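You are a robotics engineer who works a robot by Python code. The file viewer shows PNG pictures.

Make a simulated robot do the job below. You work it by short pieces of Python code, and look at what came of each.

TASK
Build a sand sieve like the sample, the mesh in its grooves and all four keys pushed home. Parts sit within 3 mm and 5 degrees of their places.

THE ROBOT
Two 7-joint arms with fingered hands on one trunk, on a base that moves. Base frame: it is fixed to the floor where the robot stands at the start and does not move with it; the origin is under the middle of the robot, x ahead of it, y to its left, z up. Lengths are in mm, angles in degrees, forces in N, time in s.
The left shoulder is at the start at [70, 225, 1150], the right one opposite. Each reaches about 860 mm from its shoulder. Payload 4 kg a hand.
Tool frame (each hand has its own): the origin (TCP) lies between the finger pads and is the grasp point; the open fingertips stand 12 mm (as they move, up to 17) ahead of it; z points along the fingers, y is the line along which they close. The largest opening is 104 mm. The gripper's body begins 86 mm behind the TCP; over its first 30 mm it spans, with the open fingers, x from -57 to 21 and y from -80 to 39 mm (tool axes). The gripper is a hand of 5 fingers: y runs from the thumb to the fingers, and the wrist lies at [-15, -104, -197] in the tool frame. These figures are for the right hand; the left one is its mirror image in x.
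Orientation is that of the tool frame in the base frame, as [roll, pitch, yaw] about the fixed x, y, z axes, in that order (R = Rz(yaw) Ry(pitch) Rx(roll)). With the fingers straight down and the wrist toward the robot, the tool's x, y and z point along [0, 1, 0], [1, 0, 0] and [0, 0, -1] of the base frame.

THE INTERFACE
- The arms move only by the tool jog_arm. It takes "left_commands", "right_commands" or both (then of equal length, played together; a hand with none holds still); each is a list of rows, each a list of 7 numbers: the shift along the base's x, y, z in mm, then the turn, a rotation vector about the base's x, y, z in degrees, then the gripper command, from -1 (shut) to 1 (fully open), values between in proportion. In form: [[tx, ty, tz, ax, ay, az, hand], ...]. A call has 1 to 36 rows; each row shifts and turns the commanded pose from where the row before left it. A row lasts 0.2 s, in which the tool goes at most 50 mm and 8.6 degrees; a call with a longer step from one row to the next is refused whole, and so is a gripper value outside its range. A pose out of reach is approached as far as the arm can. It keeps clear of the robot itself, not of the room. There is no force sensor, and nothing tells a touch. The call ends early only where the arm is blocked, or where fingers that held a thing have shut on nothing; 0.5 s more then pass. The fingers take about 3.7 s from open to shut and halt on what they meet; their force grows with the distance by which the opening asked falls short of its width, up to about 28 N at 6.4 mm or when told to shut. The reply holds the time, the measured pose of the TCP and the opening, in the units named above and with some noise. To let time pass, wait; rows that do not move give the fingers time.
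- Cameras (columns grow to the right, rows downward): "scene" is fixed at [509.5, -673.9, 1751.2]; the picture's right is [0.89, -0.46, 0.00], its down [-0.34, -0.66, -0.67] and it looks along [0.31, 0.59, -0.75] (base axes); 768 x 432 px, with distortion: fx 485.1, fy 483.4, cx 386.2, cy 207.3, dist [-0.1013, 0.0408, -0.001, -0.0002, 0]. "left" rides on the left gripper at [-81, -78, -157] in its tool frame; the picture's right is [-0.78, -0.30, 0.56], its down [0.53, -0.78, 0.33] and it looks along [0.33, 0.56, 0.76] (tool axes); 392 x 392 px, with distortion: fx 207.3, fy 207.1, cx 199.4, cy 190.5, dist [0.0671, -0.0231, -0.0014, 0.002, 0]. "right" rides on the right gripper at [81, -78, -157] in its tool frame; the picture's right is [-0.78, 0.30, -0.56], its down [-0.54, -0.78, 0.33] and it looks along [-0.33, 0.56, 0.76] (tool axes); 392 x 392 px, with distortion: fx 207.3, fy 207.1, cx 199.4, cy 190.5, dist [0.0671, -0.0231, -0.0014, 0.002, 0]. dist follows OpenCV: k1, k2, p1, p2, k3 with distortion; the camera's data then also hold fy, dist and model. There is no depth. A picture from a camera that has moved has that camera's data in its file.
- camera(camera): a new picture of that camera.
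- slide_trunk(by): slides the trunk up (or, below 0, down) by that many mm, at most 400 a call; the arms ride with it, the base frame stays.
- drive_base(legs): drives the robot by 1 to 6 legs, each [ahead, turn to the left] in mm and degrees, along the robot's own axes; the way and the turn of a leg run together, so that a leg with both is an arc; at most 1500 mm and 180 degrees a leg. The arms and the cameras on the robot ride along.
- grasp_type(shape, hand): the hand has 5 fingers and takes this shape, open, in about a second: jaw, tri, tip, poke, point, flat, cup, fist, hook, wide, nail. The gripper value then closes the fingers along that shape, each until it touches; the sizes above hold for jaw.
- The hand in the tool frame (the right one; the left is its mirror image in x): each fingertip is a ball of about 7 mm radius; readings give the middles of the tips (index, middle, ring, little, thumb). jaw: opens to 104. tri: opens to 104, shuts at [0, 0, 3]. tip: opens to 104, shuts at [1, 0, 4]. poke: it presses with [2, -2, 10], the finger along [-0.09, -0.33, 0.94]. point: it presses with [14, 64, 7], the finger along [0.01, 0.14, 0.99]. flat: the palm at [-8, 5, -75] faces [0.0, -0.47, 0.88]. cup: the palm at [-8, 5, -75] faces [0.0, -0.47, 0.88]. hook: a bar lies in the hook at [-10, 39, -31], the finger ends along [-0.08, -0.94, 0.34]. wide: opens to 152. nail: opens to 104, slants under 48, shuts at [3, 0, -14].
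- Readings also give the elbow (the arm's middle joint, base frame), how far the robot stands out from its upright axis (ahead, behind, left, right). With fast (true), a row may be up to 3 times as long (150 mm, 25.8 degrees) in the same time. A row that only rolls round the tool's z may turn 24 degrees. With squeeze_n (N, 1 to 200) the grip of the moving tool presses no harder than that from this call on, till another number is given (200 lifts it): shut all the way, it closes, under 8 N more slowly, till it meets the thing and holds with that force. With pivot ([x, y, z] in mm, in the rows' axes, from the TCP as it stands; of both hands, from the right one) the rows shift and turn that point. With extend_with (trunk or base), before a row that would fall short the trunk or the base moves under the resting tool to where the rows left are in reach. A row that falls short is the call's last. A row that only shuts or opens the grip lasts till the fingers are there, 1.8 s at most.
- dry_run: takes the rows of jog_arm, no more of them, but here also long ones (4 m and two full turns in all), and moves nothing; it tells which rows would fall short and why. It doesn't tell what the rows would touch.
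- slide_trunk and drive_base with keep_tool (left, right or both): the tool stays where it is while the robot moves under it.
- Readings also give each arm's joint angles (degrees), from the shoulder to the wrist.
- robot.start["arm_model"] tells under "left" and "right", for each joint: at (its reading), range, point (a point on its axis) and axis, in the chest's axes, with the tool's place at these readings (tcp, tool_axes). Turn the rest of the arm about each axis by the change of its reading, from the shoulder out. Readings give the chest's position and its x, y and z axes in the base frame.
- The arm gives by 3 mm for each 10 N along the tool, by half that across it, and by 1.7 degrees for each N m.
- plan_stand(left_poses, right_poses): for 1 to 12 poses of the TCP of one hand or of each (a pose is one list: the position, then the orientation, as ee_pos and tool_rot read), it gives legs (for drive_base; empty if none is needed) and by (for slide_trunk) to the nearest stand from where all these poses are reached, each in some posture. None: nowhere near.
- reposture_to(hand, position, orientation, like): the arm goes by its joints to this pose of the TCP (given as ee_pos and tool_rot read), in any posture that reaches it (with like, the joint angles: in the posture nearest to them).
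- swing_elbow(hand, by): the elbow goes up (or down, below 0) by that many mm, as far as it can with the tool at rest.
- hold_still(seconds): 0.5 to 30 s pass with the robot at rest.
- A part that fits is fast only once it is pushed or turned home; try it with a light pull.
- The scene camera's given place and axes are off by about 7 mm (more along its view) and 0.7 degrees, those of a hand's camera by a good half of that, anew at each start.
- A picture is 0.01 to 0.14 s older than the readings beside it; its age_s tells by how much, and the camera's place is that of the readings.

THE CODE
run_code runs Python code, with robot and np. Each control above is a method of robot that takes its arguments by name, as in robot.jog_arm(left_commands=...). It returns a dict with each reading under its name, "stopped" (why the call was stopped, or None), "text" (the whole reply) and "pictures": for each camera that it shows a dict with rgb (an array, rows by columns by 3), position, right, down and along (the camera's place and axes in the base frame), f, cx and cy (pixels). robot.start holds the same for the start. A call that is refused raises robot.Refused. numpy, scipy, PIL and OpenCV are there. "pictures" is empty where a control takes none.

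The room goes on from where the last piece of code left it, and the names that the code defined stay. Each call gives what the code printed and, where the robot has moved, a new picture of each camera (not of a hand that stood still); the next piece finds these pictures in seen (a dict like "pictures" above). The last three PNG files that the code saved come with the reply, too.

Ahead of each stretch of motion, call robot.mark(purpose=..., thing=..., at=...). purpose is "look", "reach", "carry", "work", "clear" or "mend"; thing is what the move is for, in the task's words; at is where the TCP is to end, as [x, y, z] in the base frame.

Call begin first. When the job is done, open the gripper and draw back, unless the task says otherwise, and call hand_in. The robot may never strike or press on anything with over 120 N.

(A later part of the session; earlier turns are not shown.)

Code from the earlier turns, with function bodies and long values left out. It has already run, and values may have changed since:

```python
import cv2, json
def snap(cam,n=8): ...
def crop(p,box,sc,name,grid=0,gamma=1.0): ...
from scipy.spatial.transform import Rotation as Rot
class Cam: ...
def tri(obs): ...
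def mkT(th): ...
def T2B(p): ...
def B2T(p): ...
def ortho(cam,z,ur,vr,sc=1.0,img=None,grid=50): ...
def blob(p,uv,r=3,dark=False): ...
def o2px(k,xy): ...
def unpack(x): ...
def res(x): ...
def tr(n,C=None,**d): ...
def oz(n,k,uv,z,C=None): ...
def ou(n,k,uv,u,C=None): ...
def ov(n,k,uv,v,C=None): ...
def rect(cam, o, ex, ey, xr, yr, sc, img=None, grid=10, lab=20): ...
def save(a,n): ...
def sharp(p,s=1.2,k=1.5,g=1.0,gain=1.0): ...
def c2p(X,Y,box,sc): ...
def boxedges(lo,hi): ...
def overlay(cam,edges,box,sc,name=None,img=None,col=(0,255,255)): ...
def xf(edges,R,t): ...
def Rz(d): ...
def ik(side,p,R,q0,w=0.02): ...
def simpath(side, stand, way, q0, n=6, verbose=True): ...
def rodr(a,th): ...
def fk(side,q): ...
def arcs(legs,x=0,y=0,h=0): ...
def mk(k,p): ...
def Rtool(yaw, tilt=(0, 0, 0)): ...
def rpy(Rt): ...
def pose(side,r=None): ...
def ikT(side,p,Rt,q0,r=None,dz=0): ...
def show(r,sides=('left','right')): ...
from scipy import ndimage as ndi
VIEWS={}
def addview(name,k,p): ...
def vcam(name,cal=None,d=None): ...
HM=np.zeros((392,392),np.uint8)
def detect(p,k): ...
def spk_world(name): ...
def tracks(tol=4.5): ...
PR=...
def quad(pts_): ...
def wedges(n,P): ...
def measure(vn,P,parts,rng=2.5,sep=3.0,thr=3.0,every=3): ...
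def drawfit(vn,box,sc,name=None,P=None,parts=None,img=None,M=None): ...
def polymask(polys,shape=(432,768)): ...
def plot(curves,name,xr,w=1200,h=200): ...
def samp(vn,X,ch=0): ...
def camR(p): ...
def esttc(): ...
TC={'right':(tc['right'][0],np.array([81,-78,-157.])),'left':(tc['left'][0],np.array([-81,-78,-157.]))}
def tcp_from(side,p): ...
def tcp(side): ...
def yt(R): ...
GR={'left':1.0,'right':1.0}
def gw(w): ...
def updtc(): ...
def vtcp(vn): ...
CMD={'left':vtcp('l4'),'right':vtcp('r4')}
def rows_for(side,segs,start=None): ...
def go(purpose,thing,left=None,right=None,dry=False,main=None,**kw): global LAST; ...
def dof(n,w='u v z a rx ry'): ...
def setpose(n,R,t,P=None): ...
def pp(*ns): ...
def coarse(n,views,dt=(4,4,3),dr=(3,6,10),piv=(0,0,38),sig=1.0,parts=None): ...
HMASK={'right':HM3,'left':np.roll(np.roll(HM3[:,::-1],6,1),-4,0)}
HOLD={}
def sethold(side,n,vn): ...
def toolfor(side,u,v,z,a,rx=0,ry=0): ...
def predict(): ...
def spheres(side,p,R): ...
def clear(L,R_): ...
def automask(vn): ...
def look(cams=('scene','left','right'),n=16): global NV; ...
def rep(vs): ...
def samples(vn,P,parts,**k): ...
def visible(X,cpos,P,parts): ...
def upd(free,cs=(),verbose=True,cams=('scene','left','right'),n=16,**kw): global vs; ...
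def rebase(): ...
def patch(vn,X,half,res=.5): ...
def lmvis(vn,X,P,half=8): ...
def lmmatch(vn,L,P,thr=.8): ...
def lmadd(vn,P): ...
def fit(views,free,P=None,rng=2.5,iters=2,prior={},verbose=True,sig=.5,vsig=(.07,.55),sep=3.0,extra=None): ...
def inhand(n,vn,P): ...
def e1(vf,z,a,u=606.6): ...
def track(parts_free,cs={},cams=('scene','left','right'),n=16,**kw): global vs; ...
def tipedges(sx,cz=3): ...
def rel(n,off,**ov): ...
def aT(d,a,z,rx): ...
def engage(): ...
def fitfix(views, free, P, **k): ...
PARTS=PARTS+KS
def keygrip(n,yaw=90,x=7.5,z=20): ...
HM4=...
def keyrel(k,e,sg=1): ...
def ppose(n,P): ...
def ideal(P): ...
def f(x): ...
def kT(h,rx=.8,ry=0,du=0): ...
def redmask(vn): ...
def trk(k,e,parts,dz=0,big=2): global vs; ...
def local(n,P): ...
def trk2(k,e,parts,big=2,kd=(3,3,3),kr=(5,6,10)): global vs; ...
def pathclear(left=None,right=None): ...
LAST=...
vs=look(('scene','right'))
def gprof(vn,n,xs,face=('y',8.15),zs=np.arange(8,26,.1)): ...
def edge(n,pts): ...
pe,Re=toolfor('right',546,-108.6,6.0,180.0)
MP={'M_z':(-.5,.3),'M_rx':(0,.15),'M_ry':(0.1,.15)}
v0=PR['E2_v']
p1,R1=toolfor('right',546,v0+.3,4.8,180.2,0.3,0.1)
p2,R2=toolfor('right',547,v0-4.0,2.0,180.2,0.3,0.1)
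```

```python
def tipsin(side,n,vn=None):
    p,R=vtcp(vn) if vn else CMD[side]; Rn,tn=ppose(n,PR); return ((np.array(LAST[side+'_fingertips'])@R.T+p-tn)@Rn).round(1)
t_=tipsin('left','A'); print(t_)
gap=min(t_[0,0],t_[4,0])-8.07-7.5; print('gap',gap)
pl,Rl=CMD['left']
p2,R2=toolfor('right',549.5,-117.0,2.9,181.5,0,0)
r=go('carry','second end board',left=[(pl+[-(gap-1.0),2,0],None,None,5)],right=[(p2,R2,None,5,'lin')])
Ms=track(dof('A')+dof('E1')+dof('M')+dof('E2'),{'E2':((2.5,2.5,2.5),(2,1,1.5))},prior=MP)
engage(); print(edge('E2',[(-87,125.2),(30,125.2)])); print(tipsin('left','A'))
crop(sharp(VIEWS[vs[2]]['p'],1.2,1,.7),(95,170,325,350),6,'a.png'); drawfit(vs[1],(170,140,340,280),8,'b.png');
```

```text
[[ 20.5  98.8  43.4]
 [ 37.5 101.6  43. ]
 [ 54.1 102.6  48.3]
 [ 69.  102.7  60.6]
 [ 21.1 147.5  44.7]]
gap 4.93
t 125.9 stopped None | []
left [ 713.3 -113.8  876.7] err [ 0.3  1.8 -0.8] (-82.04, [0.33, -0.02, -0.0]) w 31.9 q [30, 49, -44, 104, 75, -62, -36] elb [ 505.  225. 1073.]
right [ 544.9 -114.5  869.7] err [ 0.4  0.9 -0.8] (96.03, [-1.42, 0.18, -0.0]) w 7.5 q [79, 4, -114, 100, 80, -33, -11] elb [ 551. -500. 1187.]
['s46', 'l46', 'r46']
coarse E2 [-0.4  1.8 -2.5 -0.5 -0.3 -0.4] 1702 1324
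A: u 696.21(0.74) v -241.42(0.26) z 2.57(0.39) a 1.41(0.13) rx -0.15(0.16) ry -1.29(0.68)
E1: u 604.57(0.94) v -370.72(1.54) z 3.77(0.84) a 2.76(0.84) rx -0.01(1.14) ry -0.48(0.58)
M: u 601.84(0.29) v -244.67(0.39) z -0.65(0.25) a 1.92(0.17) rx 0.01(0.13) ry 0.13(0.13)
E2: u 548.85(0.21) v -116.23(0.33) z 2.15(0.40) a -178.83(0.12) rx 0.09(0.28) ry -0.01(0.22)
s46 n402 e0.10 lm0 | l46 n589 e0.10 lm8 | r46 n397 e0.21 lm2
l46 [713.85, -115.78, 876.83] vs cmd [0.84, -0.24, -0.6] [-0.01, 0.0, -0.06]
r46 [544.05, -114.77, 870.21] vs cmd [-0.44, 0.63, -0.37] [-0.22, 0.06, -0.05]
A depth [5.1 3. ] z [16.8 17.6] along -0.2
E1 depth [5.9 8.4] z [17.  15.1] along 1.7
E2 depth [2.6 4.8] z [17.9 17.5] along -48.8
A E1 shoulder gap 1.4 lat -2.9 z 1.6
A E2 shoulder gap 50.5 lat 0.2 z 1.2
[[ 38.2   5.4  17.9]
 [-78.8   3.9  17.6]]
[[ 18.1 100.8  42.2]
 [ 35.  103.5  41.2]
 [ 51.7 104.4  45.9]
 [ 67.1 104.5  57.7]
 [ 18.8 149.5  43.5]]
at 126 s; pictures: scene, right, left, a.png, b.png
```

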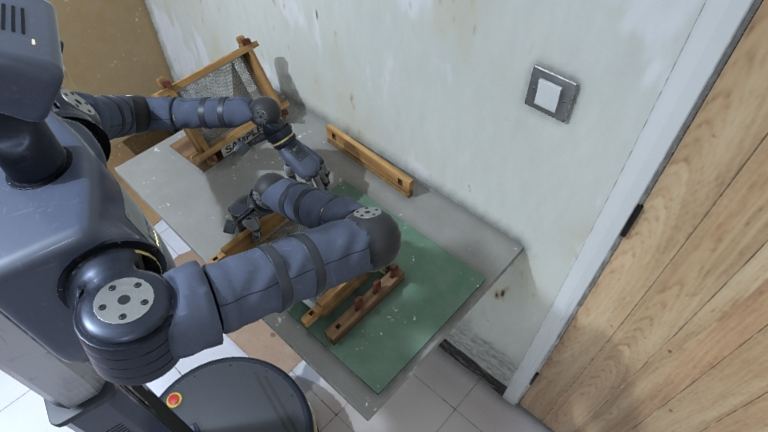

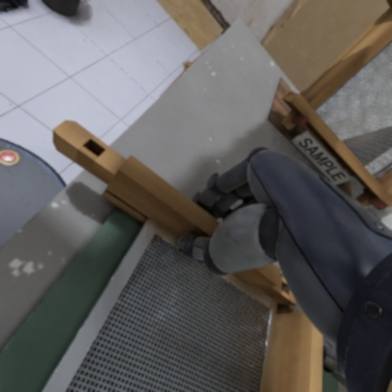

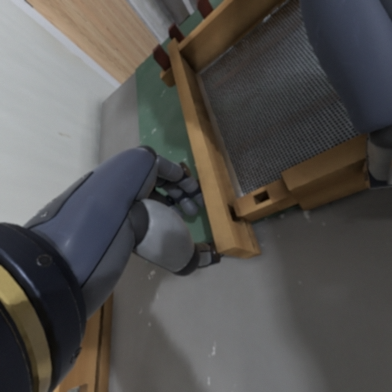

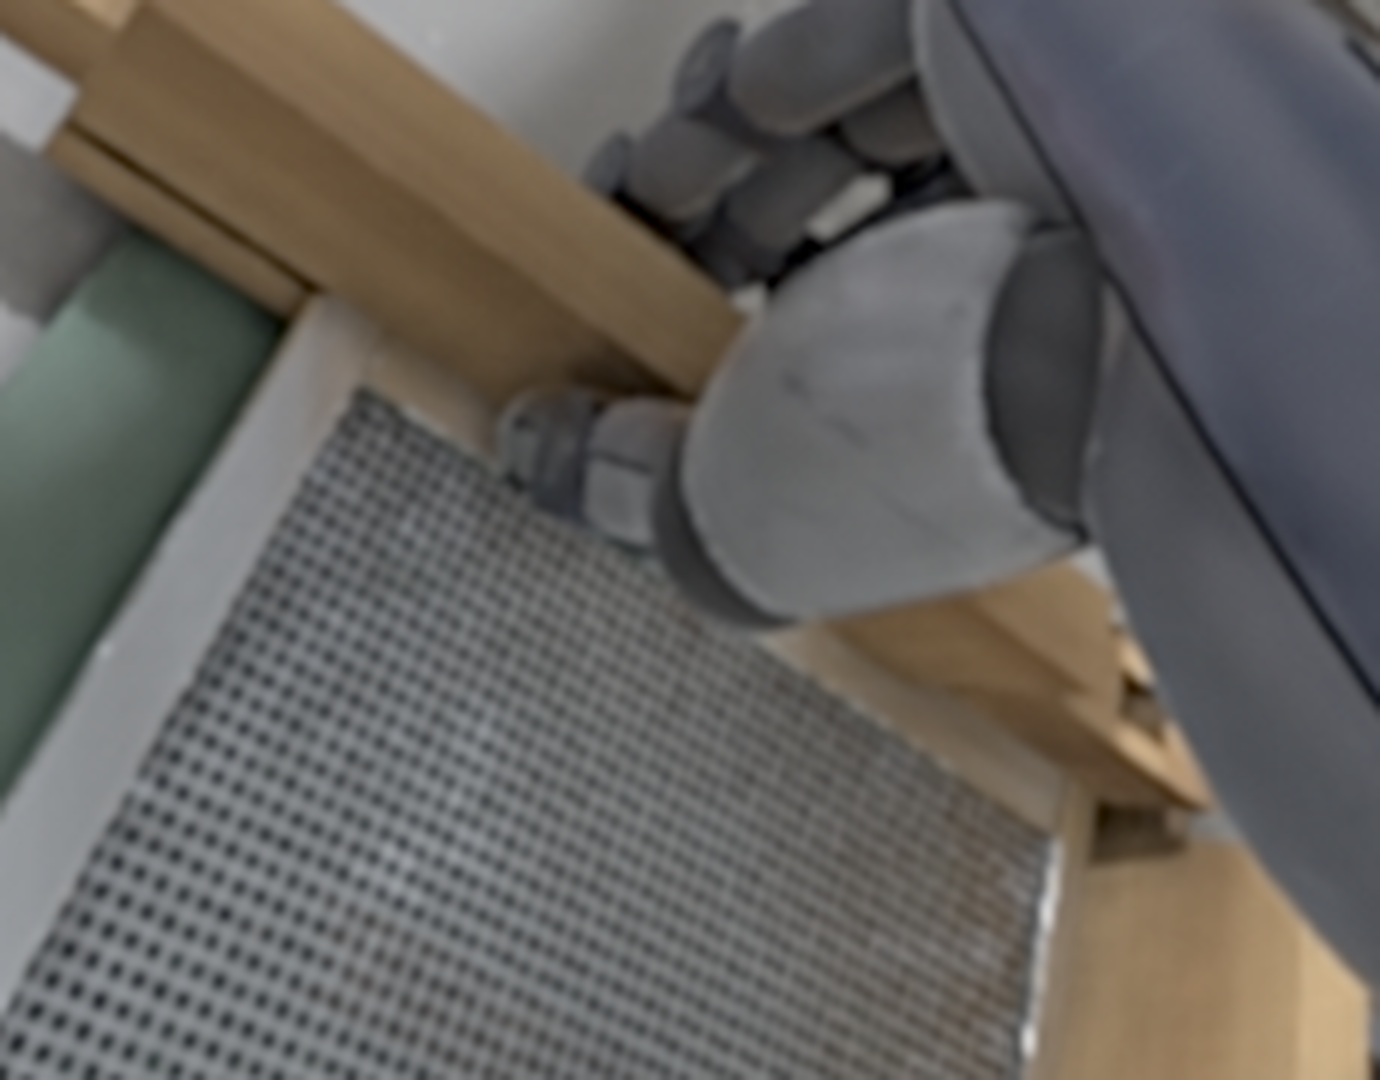

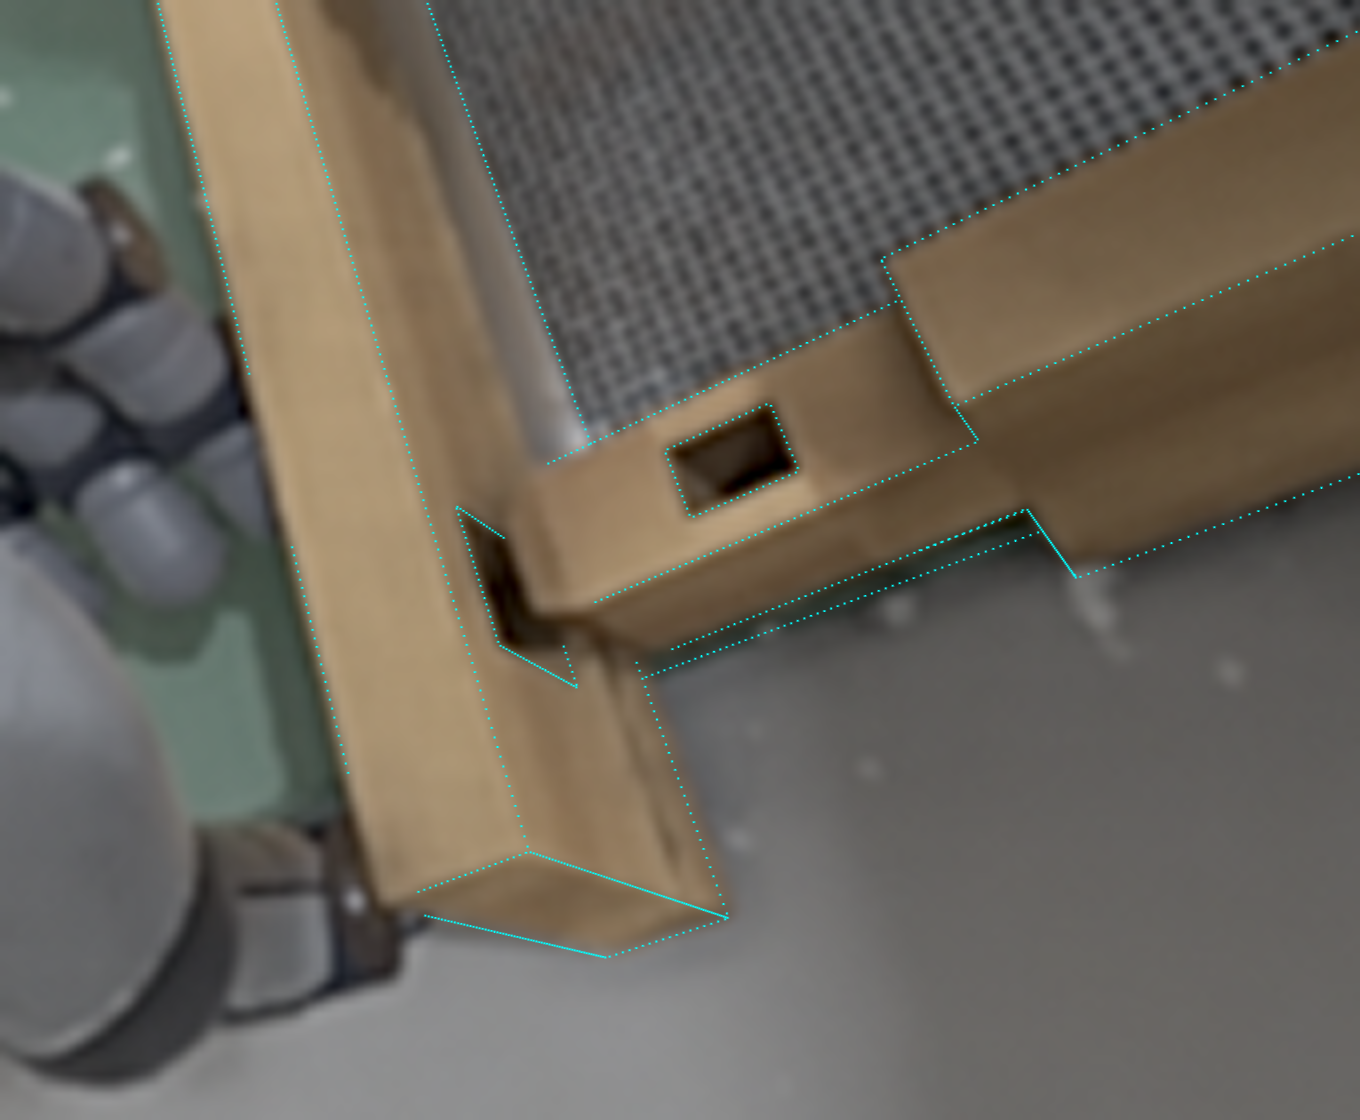

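```python
def E2at(u): return toolfor('right',u,-113.45-(692.4-u)*np.tan(np.radians(1.5)),2.8,181.5,0,0)
p2,R2=E2at(566)
r=go('work','second end board',right=[(p2,R2,None,6,'lin')])
PR.update(E1_u=604.9,E1_v=-371.5,E1_z=2.8,E1_a=1.9,E1_rx=.5,E1_ry=0.1)
Ms=track(dof('A')+dof('M')+dof('E2'),{'E2':((4,2.5,2.5),(2,1,1.5))},prior=MP)
engage(); print(edge('E2',[(-87,125.2),(30,125.2)])); print(tipsin('left','A'))
drawfit(vs[1],(170,140,340,280),6,'b.png');
```

```text
t 127.4 stopped None | []
right [ 562. -115.  871.] err [0.8 0.2 0.1] (96.4, [-1.42, 0.09, -0.0]) w 7.5 q [79, 4, -113, 97, 86, -34, -17] elb [ 550. -496. 1187.]
['s47', 'l47', 'r47']
coarse E2 [-0.2  1.4 -2.5 -0.6 -1.  -0.5] 1526 1395
A: u 695.81(0.66) v -241.13(0.32) z 2.84(0.39) a 1.38(0.11) rx -0.05(0.16) ry -1.05(0.64)
M: u 601.66(0.26) v -244.73(0.35) z -0.52(0.25) a 1.73(0.15) rx 0.09(0.13) ry 0.08(0.14)
E2: u 566.08(0.21) v -117.07(0.35) z 2.16(0.41) a -178.46(0.13) rx 0.10(0.28) ry -0.04(0.25)
s47 n425 e0.10 lm0 | l47 n559 e0.16 lm7 | r47 n412 e0.19 lm3
l47 [714.0, -115.72, 876.54] vs cmd [0.15, 0.06, -0.29] [0.02, -0.0, -0.01]
r47 [561.3, -115.78, 870.35] vs cmd [0.11, -0.51, -0.52] [0.04, -0.05, 0.03]
A depth [4.9 3.4] z [16.7 17.4] along -0.8
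E1 depth [6.  6.5] z [17. 17.] along 0.6
E2 depth [4.3 4.9] z [18.2 17.8] along -31.8
A E1 shoulder gap 0.4 lat -0.2 z -0.3
A E2 shoulder gap 33.2 lat -0.7 z 0.2
[[ 55.2   3.7  18.2]
 [-61.8   3.3  17.9]]
[[ 18.3 100.6  41.6]
 [ 35.3 103.3  40.6]
 [ 52.  104.3  45.4]
 [ 67.3 104.4  57.2]
 [ 19.  149.3  42.7]]
at 127 s; pictures: scene, right, b.png
```

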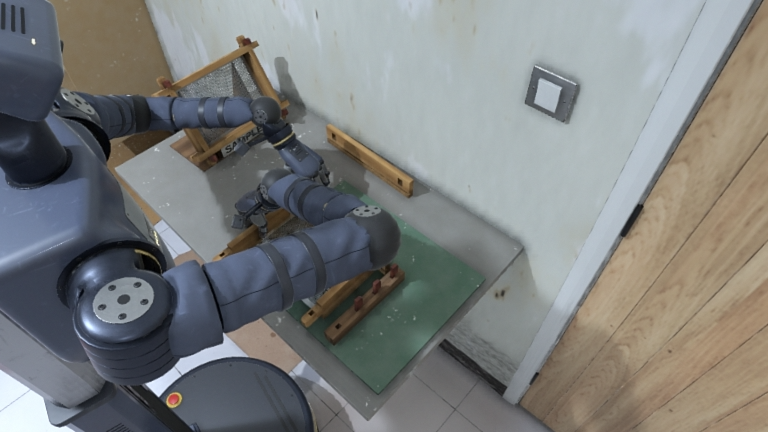

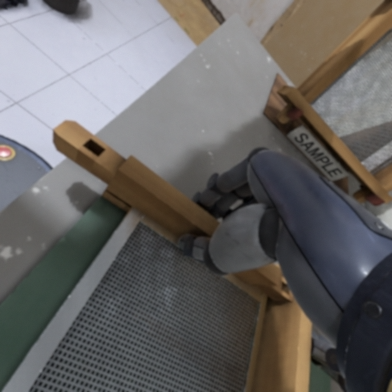

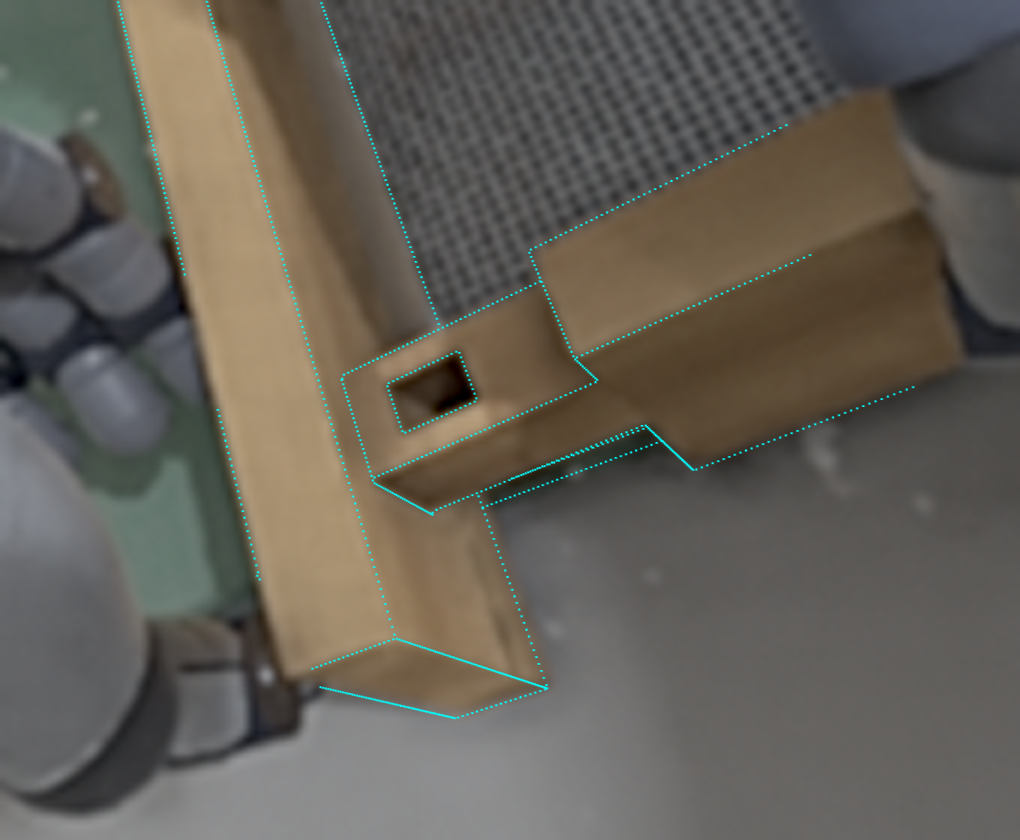

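```python
p2,R2=E2at(600.3); pl,Rl=CMD['left']
r=go('work','second end board',left=[(pl+[-1.3,0,0],None,None,3)],right=[(p2,R2,None,10)])
Ms=track(dof('A')+dof('M')+dof('E2'),{'E2':((4,2.5,2.5),(2,1,1.5))},prior=MP)
engage(); print(tipsin('left','A'))
drawfit(vs[1],(170,140,340,280),6,'b.png'); crop(sharp(VIEWS[vs[2]]['p'],1.2,1,.7),(40,110,340,392),5,'a.png');
```

```text
t 129.9 stopped None | []
left [ 712.9 -113.4  877.8] err [0.2 2.3 1.3] (-81.9, [0.31, -0.06, -0.0]) w 33.7 q [30, 49, -44, 104, 75, -62, -35] elb [ 505.  221. 1074.]
right [ 595.3 -114.4  870.8] err [-0.2  0.1 -0.1] (96.54, [-1.5, 0.15, -0.0]) w 7.5 q [77, 3, -110, 90, 94, -37, -28] elb [ 551. -492. 1181.]
['s48', 'l48', 'r48']
coarse E2 [-1.2  0.1 -2.2  0.3  0.5 -0.1] 777 709
A: u 695.38(0.74) v -241.11(0.35) z 2.44(0.83) a 1.41(0.22) rx -0.05(0.29) ry 0.00(0.45)
M: u 602.23(0.34) v -245.16(0.36) z -0.39(0.27) a 1.55(0.20) rx 0.05(0.14) ry 0.06(0.14)
E2: u 598.58(0.27) v -115.80(0.57) z 2.43(0.55) a -178.87(0.15) rx 0.09(0.51) ry 0.28(0.32)
s48 n407 e0.10 lm0 | l48 n241 e0.10 lm7 | r48 n369 e0.19 lm5
l48 [712.42, -115.61, 877.45] vs cmd [-0.27, 0.11, 0.91] [-0.03, 0.03, 0.02]
r48 [594.5, -114.59, 871.38] vs cmd [-1.04, -0.09, 0.39] [0.17, -0.01, 0.2]
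A depth [5.1 4.6] z [17.4 17.8] along -1.6
E1 depth [6.1 7.2] z [17.2 17.2] along 0.7
E2 depth [3.1 4.4] z [17.5 18.1] along -0.1
A E1 shoulder gap 0.8 lat -0.2 z 0.0
A E2 shoulder gap 0.6 lat -0.9 z -0.4
[[ 16.5 100.7  43.2]
 [ 33.5 103.4  42.5]
 [ 50.1 104.4  47.6]
 [ 65.2 104.5  59.7]
 [ 18.  149.6  44.3]]
at 130 s; pictures: scene, right, b.png, a.png
```

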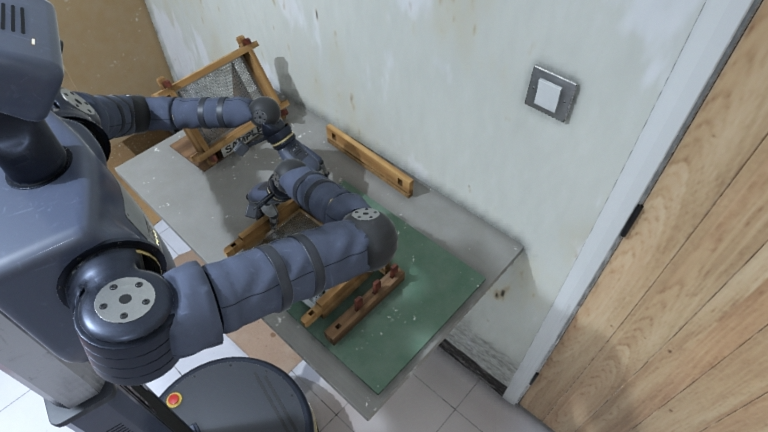

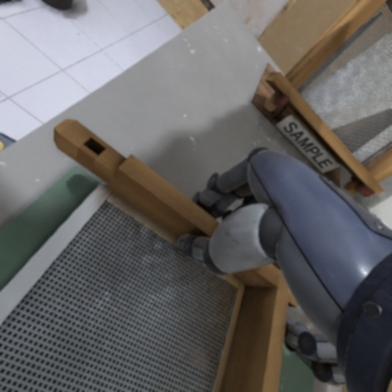

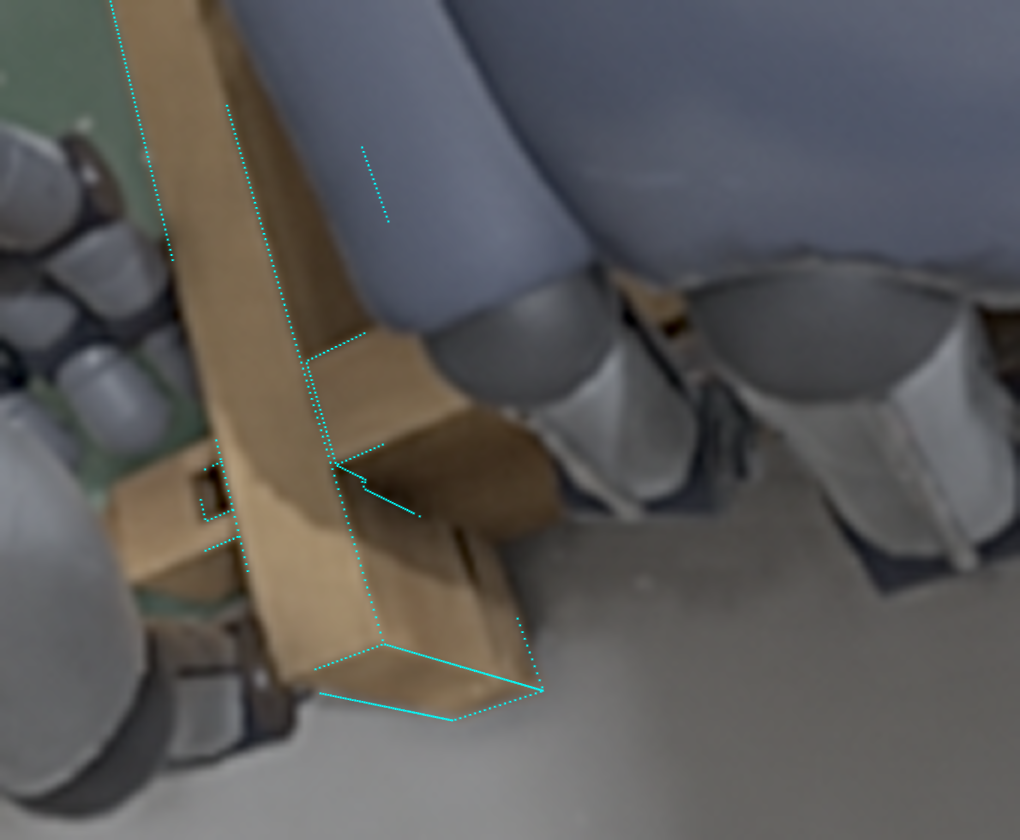

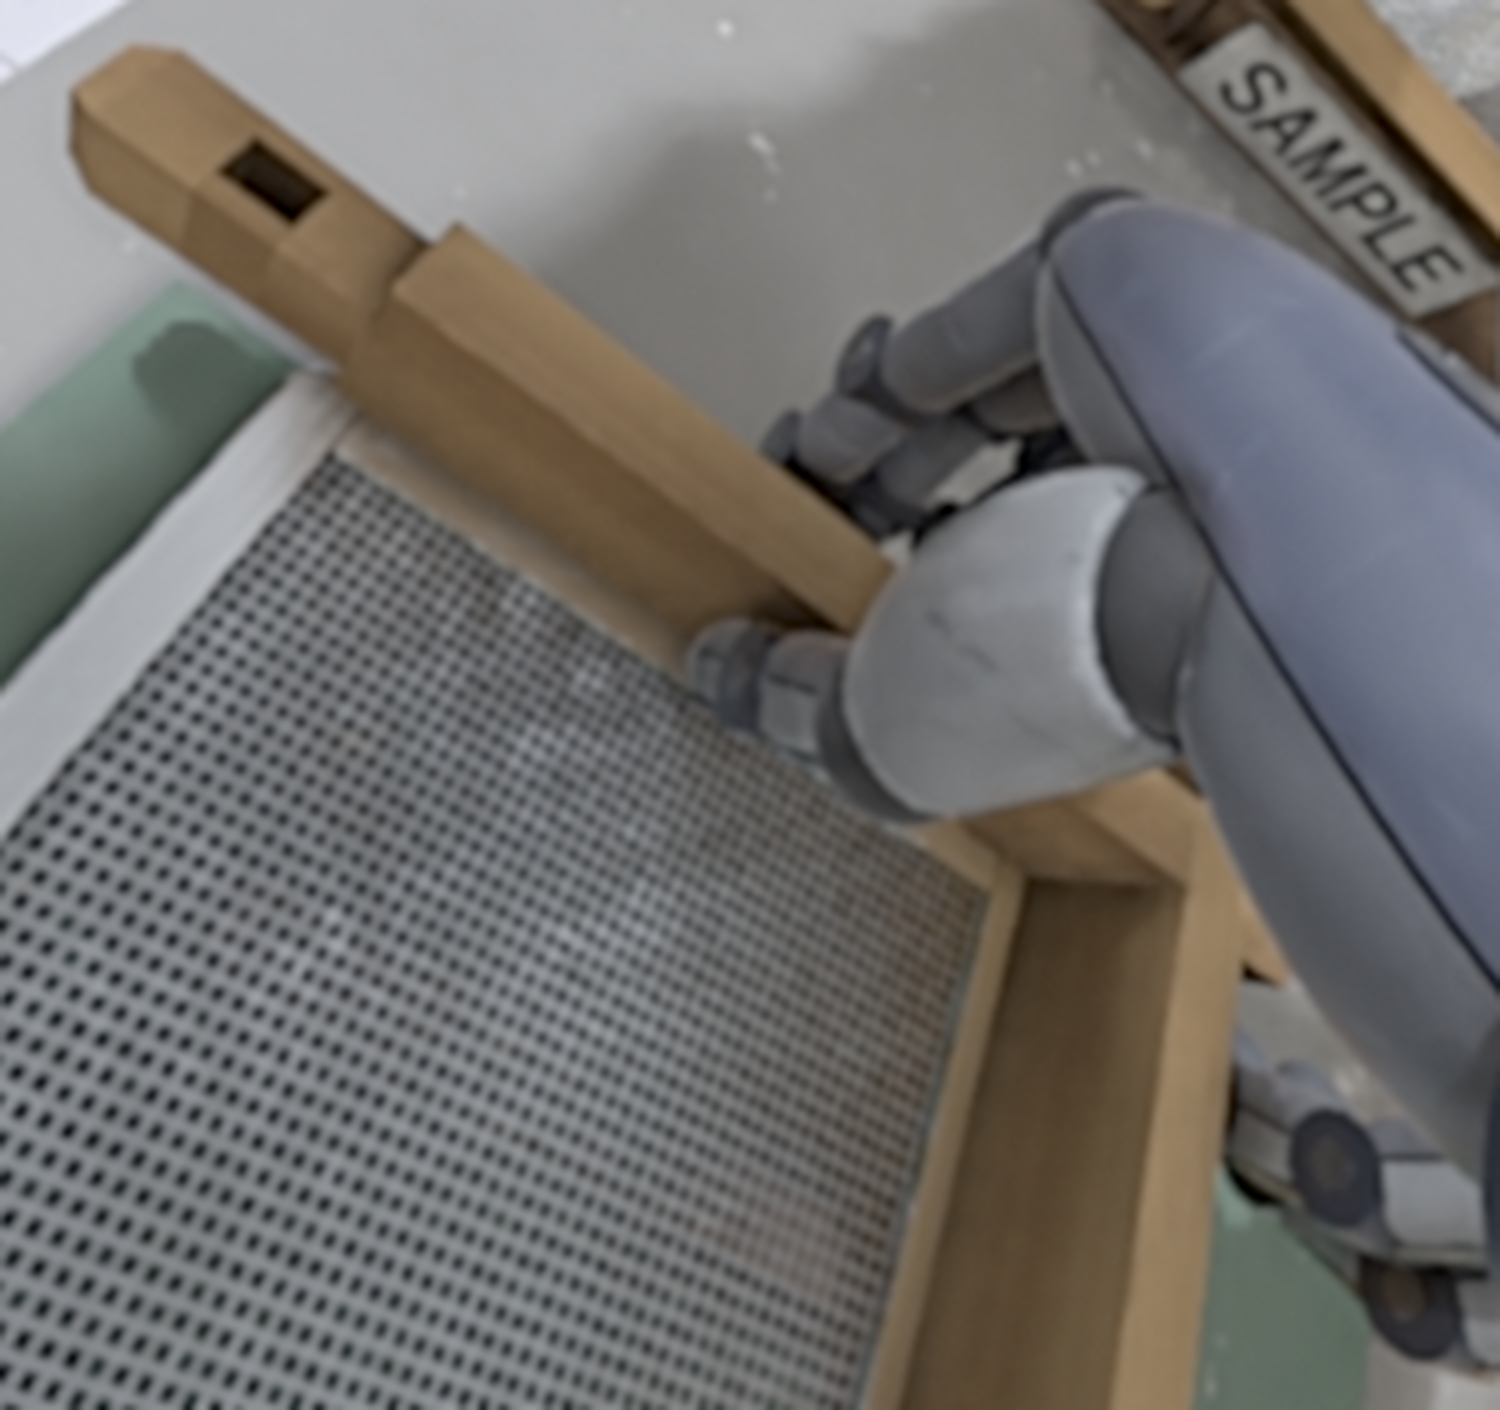

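```python
for vn in ['l42','l43','l38']:
    c=vcam(vn); f=VIEWS[vn]['p']['f32'].mean(2); us=np.arange(960,1020,.5); out=[]
    for v0 in(-540,-480,-420,-360):
        pr=0
        for v in np.arange(v0-20,v0+20,2):
            uv=c.proj(T2B(np.c_[us,np.full(len(us),v),np.full(len(us),PR['ZT'])])); pr=pr+ndi.map_coordinates(f,[uv[:,1],uv[:,0]],order=1)
        g=np.abs(np.gradient(ndi.gaussian_filter1d(pr,2))); out.append(us[g.argmax()])
    print(vn,out)
# overlay y-z grid of the left hand's index plane in both cameras
pL,RL=vtcp(vs[1]); ims=[]
for vn,box in((vs[2],(270,290,370,390)),(vs[1],(130,130,230,230))):
    a=np.ascontiguousarray(cv2.resize(sharp(VIEWS[vn]['p'],1.2,1,.7)[box[1]:box[3],box[0]:box[2]],None,fx=8,fy=8,interpolation=cv2.INTER_CUBIC)); c=vcam(vn)
    for y in(20,30,40,50,60):
        X=np.array([[-16,y,z] for z in range(-80,11,10)])@RL.T+pL; uv=(c.proj(T2B(X))-box[:2]+.5)*8
        for q,z in zip(uv,range(-80,11,10)):
            cv2.circle(a,tuple(q.astype(int).tolist()),2,(255,255,0),-1)
            if z in(0,-30,-60): cv2.putText(a,'%d,%d'%(y,z),tuple(q.astype(int).tolist()),0,.4,(0,255,255),1)
    ims.append(a)
save(np.hstack(ims),'a.png')
```

```text
l42 [np.float64(986.0), np.float64(986.0), np.float64(985.5), np.float64(985.0)]
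l43 [np.float64(986.0), np.float64(987.0), np.float64(1000.5), np.float64(1006.5)]
l38 [np.float64(960.0), np.float64(960.0), np.float64(982.0), np.float64(996.0)]
at 130 s; pictures: a.png
```

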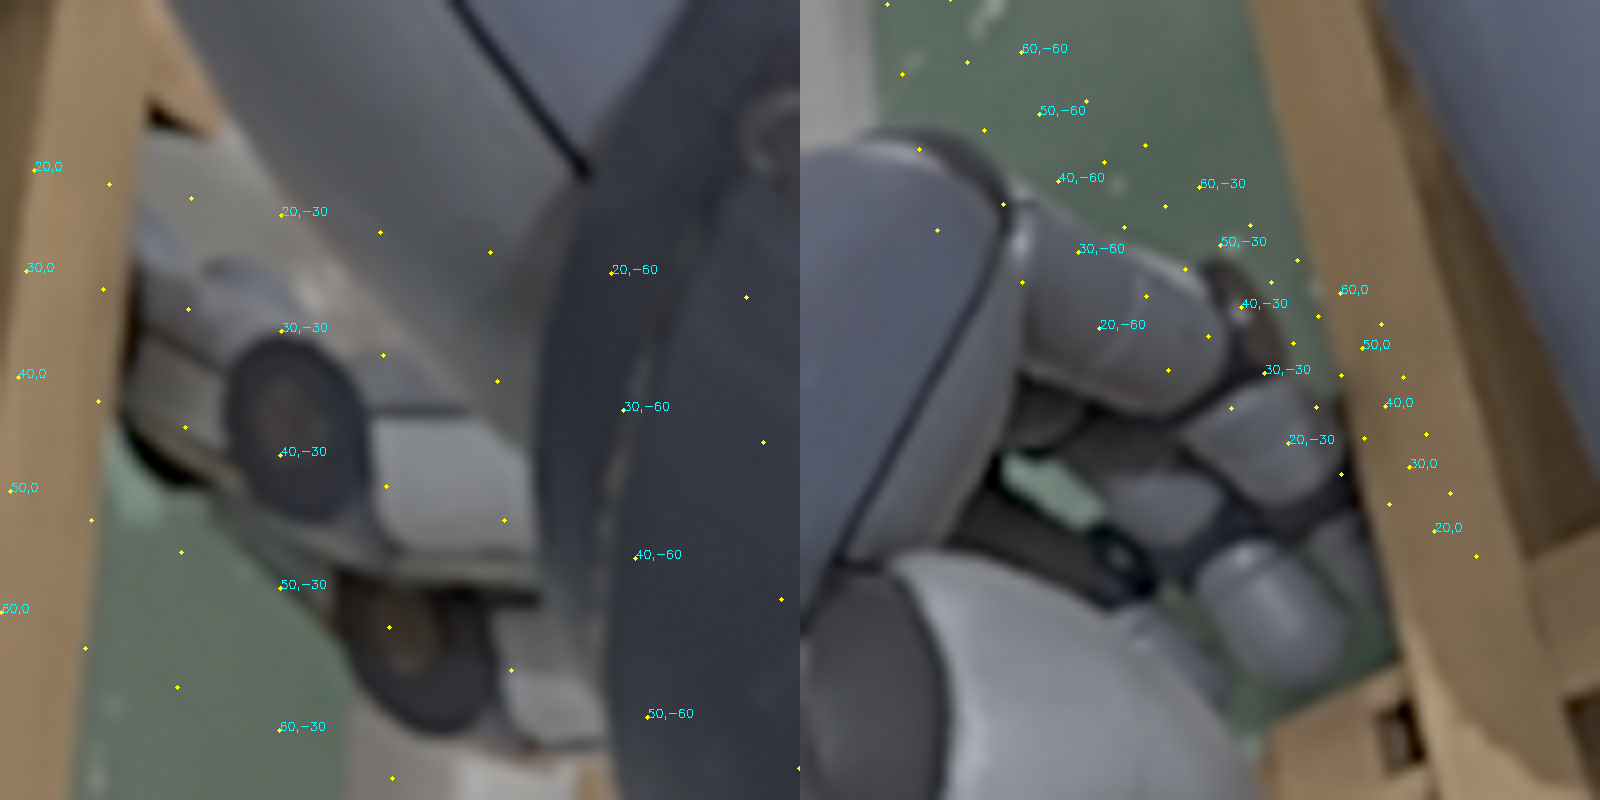

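```python
for k in('K2','K3','K4'):
    for yaw,q0 in((90,[60,29,-70,80,93,-70,-64]),(-90,[62,42,-85,108,41,-110,131])):
        for dz in(0,60):
            p,R=keygrip(k,yaw); q,e=ikT('right',p+[0,0,dz],R,q0); print(k,yaw,dz,round(e,1),q.round())
for p in[(708,-113,905),(708,-113,945),(490,-118,905),(496,-375,905)]:
    q,e=ikT('right',np.array(p,float),Rtool(91),LAST['right_joint angles']); print(p,round(e,1),q.round())
q=LAST['left_joint angles']; Rc=np.array(LAST['chest axes']).T
for wp in [(800,-100,940,-45),(924,-123,859,-7),(924,-123,960,-7),(810,-80,975,-50),(690,-60,975,-95),(560,-130,975,-140),(450,-250,950,-184),(450,-250,872,-184),(508,-248,872,-184)]:
    R=Rtool(wp[3]); R=Rot.from_rotvec(R[:,0]*np.radians(-5)).as_matrix()@R
    q,e=ikT('left',np.array(wp[:3],float),R,q); print(wp,round(e,1),q.round(),B2T(fk('left',q)[2][[3,5]]@Rc.T+LAST['chest position']).round().tolist())
Rk=(np.array([708,-113,905.]),Rtool(91)); Rk2=(np.array([708,-113,950.]),Rtool(91))
for pl,yl in(((713,-115,877),-82),((760,-30,900),-82),((790,-50,900),-60),((740,-20,880),-90),((820,-60,900),-45),((760,-40,880),-75)):
    print(pl,yl,clear((np.array(pl,float),Rtool(yl)),Rk)[0],clear((np.array(pl,float),Rtool(yl)),Rk2)[0],'cam',(Rtool(yl)@[-81,-78,-157]+pl).round())
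```

```text
K2 90 0 0.0 [ 48.  53. -69. 107.  95. -63. -61.]
K2 90 60 0.0 [ 55.  56. -68. 112. 100. -67. -56.]
K2 -90 0 0.0 [  80.   25. -112.  113.   65. -107.  172.]
K2 -90 60 0.0 [  86.   26. -108.  118.   72. -111.  172.]
K3 90 0 0.0 [ 53.  46. -69.  95.  98. -67. -65.]
K3 90 60 0.0 [ 60.  48. -69. 100. 101. -70. -60.]
K3 -90 0 0.0 [  84.   20. -114.  102.   68. -101.  165.]
K3 -90 60 0.1 [  95.   20. -117.  107.   78. -100.  166.]
K4 90 0 0.0 [ 57.  38. -69.  81. 100. -70. -70.]
K4 90 60 0.0 [ 64.  40. -70.  86. 103. -73. -65.]
K4 -90 0 0.0 [  84.   16. -114.   89.   68.  -98.  156.]
K4 -90 60 0.0 [  96.   16. -119.   94.   79.  -97.  157.]
(708, -113, 905) 0.0 [ 70.  -1. -90.  68.  95. -53. -43.]
(708, -113, 945) 0.0 [ 76.   0. -91.  71.  99. -54. -40.]
(490, -118, 905) 0.0 [  72.   10. -105.  116.   60.  -46.   10.]
(496, -375, 905) 0.0 [ 69.  59. -99. 127.  90. -45. -44.]
(800, -100, 940, -45) 0.0 [ 33.  49. -38. 106.  54. -60.   6.] [[515.0, 220.0, 1077.0], [725.0, -4.0, 1127.0]]
(924, -123, 859, -7) 0.0 [ 39.  25. -40.  75.  17. -60.  38.] [[559.0, 95.0, 1034.0], [806.0, -93.0, 1046.0]]
(924, -123, 960, -7) 0.0 [ 46.  28. -39.  85.  22. -74.  37.] [[582.0, 106.0, 1065.0], [806.0, -93.0, 1147.0]]
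(810, -80, 975, -50) 0.0 [ 34.  50. -32. 105.  64. -64.  -5.] [[520.0, 224.0, 1087.0], [744.0, 23.0, 1162.0]]
(690, -60, 975, -95) 0.0 [ 31.  61. -34. 110.  99. -71. -52.] [[491.0, 271.0, 1125.0], [716.0, 59.0, 1162.0]]
(560, -130, 975, -140) 0.0 [ 51.  53. -62. 120. 107. -80. -68.] [[552.0, 225.0, 1133.0], [663.0, -64.0, 1162.0]]
(450, -250, 950, -184) 0.0 [ 71.  17. -94. 112. 111. -80. -81.] [[644.0, 28.0, 1154.0], [570.0, -274.0, 1137.0]]
(450, -250, 872, -184) 0.0 [ 63.  17. -98. 104. 103. -78. -88.] [[627.0, 27.0, 1111.0], [570.0, -274.0, 1059.0]]
(508, -248, 872, -184) 0.0 [ 67.  17. -98.  96. 109. -81. -97.] [[636.0, 31.0, 1131.0], [628.0, -272.0, 1059.0]]
(713, -115, 877) -82 -29.6 -28.7 cam [ 622.  -49. 1034.]
(760, -30, 900) -82 -12.7 -7.9 cam [ 669.   36. 1057.]
(790, -50, 900) -60 10.2 13.5 cam [ 681.  -23. 1057.]
(740, -20, 880) -90 5.0 11.6 cam [ 659.   58. 1037.]
(820, -60, 900) -45 30.2 2.7 cam [ 708.  -62. 1057.]
(760, -40, 880) -75 -10.1 -1.0 cam [ 662.   14. 1037.]
at 130 s; pictures: none, as the robot has not moved
```

```python
SPTS=np.array([(u,290,1040) for u in range(590,911,20)]+[(618,285,1070),(622,319,1068),(875,285,1070)]+[(u,198,880) for u in range(590,911,20)]+[(622,155,885),(878,155,885)]+[(622,198+92*a,880+160*a) for a in(.25,.5,.75)],float)
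def segd(a,b,P):
    d=b-a; t=np.clip((P-a)@d/(d@d),0,1); return np.linalg.norm(P-a-t[:,None]*d,axis=1).min()
def armclear(q):
    Rc=np.array(LAST['chest axes']).T; J=B2T(fk('left',np.array(q,float))[2][[0,3,5]]@Rc.T+LAST['chest position']); return round(min(segd(J[0],J[1],SPTS),segd(J[1],J[2],SPTS))-55),J[1].round()
def seeat(side,p,R,X):
    t=np.array([-81 if side=='left' else 81,-78,-157.]); d=(np.array(X)-p)@R-t; c=d@TC[side][0]; return (np.array([199.4,190.5])+207*c[:2]/c[2]).round(),round(np.linalg.norm(d))
for pl,yl,ti in(((800,-25,865),-68,(0,0,0)),((800,-30,870),-68,(0,15,0)),((810,-45,870),-70,(0,20,0)),((820,-60,870),-75,(0,25,0)),((820,-80,870),-80,(0,30,0)),((815,-100,875),-82,(0,35,0))):
    p=np.array(pl,float); R=Rtool(yl,ti); q,e=ikT('left',p,R,LAST['left_joint angles'])
    print(pl,yl,ti,clear((p,R),Rk)[0],clear((p,R),Rk2)[0],'cam',(R@[-81,-78,-157]+p).round(),'wrist',(R@[15,-104,-197]+p).round(),round(e,1),q.round(),armclear(q),seeat('left',p,R,(706,-113,880)),seeat('left',p,R,(706,-113,940)))
```

```text
(800, -25, 865) -68 (0, 0, 0) 25.9 39.9 cam [ 696.   17. 1022.] wrist [ 775.   77. 1062.] 0.0 [ 32.  52. -39.  88.  82. -58. -42.] (45, array([ 507.,  233., 1085.])) (array([291., 102.]), 193) (array([268.,  33.]), 154)
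(800, -30, 870) -68 (0, 15, 0) 41.0 51.6 cam [ 740.   12. 1049.] wrist [ 827.   72. 1067.] 0.0 [ 41.  46. -44.  74.  89. -72. -41.] (53, array([ 545.,  201., 1090.])) (array([299., 128.]), 213) (array([307.,  69.]), 169)
(810, -45, 870) -70 (0, 20, 0) 52.5 52.5 cam [ 767.    1. 1053.] wrist [ 857.   58. 1062.] 0.0 [ 48.  41. -49.  64.  93. -76. -44.] (68, array([ 571.,  174., 1098.])) (array([310., 144.]), 216) (array([331.,  88.]), 171)
(820, -60, 870) -75 (0, 25, 0) 61.6 58.1 cam [ 797.   -6. 1054.] wrist [ 892.   44. 1054.] 0.0 [ 56.  35. -57.  50. 100. -82. -52.] (100, array([ 601.,  136., 1112.])) (array([315., 155.]), 224) (array([345., 103.]), 181)
(820, -80, 870) -80 (0, 30, 0) 57.1 61.4 cam [ 818.  -17. 1053.] wrist [ 916.   25. 1042.] 0.0 [ 62.  28. -66.  34. 109. -86. -60.] (147, array([ 625.,   92., 1128.])) (array([312., 172.]), 227) (array([346., 124.]), 185)
(815, -100, 875) -82 (0, 35, 0) 51.9 62.5 cam [ 830.  -34. 1056.] wrist [ 928.    5. 1036.] 0.0 [ 66.  20. -69.  20. 112. -93. -65.] (163, array([ 637.,   43., 1136.])) (array([308., 195.]), 229) (array([345., 155.]), 187)
at 130 s; pictures: none, as the robot has not moved
```

```python
pl,Rl=CMD['left']; pr,Rr=CMD['right']
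pk,Rk_=keygrip('K2',90,8,19.5)
L=[(None,None,None,1),(pl+[7,0,30],None,None,3,'lin'),((765,-85,905),Rtool(-75,(0,4,0)),26,3,'lin'),((803,-32,870),Rtool(-68,(0,8,0)),None,5)]
R_=[(None,None,30,1),(pr+[0,0,48],None,None,4),(pk+[0,0,42],Rk_,50,12)]
print(pathclear(L,R_))
r=go('reach','second key',left=L,right=R_); del HOLD['right']
if not r['bad']:
    r=robot.grasp_type(shape='tip',hand='right'); LAST=r; GR['right']=1.0; show(r)
```

```text
[34, 34, 37, 39, 41, 47, 60, 85, 111, 140, 178, 215, 246, 270, 295, 321, 342, 353]
t 134.6 stopped None | []
left [802.1 -30.4 869.7] err [-0.9  1.6 -0.3] (-68.17, [0.09, 8.12, 0.2]) w 26.3 q [37, 48, -40, 81, 84, -68, -41] elb [ 527.  214. 1085.]
right [ 582.7 -427.1  929.1] err [ 0.5 -0.2  0.7] (89.96, [0.11, -0.03, -0.0]) w 48.2 q [83, 56, -106, 110, 113, -49, -63] elb [ 377. -722. 1226.]
t 135.5 stopped None
left [801.7 -30.3 869.7] yaw -68.1 tilt [-0.1  8.2  0.2] w 26.3 q [36.8, 47.5, -39.8, 80.6, 84.4, -67.6, -41.0] elb [ 527.4  214.1 1084.7]
   tips [[-6.0, 20.5, 3.3], [10.6, 20.3, 4.1], [26.5, 20.1, -0.9], [41.9, 23.3, -12.0], [0.5, -21.5, 2.6]]
right [ 583.8 -425.4  928.8] yaw 89.9 tilt [0.2 0.1 0. ] w 98.9 q [82.7, 55.7, -105.5, 110.1, 113.0, -48.9, -63.2] elb [ 376.7 -722.4 1226.5]
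   tips [[0.4, 57.7, 2.5], [-8.7, -3.0, -45.3], [-24.7, -6.5, -50.9], [-36.6, -8.8, -56.5], [-0.1, -59.8, 2.0]]
at 136 s; pictures: scene, right, left
```

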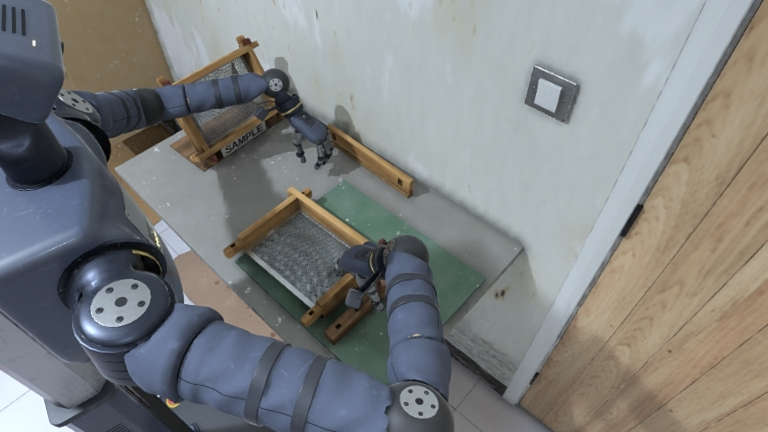

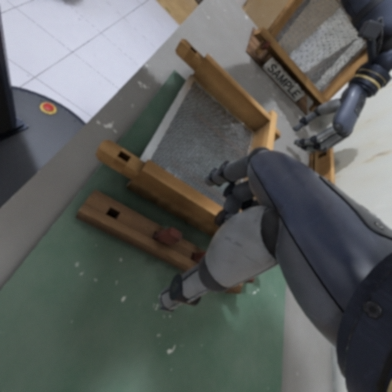

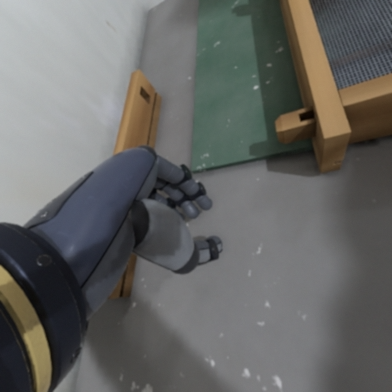

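```python
HMASK['right']=(HM|HM4).astype(np.uint8) if False else HM.copy()
vs=look()
for v in vs[1:]: redmask(v)
fit({v:PARTS for v in vs},dof('A')+dof('E1')+dof('E2')+dof('M')+dof('K2'),iters=3,prior={**MP,'K2_z':(36.3,.5),'K2_rx':(-.4,1),'K2_ry':(3,1.5),'K2_a':(-.5,1.5)}); rep(vs); rebase(); engage()
a=drawfit(vs[1],(260,60,380,180),6); b=drawfit(vs[2],(85,135,205,255),6)
save(np.hstack([a,b]),'a.png')
```

```text
['s49', 'l49', 'r49']
A: u 694.46(0.31) v -241.70(0.41) z 3.11(0.55) a 1.62(0.10) rx -0.27(0.25) ry -0.20(0.28)
E1: u 604.04(0.89) v -370.92(1.24) z 1.39(1.64) a 2.00(0.59) rx 1.45(0.84) ry 0.93(0.88)
E2: u 599.55(0.37) v -115.36(0.53) z 3.07(0.49) a -179.71(0.31) rx 0.56(0.64) ry -0.87(0.26)
M: u 601.70(0.24) v -245.25(1.03) z -0.50(0.29) a 1.55(0.20) rx -0.00(0.15) ry 0.12(0.15)
K2: u 573.09(0.83) v -427.31(0.56) z 36.31(0.50) a -0.51(1.43) rx -0.54(0.86) ry 3.16(1.32)
s49 n579 e0.10 lm0 | l49 n507 e0.14 lm7 | r49 n669 e0.17 lm11
l49 [802.88, -32.96, 869.87] vs cmd [-0.12, -0.96, -0.13] [-0.02, 0.13, 0.05]
r49 [582.66, -427.24, 929.49] vs cmd [0.45, -0.34, 1.0] [0.09, -0.05, -0.01]
A depth [5.2 5.5] z [16.1 17.3] along -1.1
E1 depth [6.3 7.6] z [17.5 19.7] along 0.8
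E2 depth [1.5 5.2] z [18.5 15.5] along 1.0
A E1 shoulder gap 0.5 lat -0.8 z -3.7
A E2 shoulder gap -1.0 lat -1.6 z 1.8
at 136 s; pictures: a.png
```

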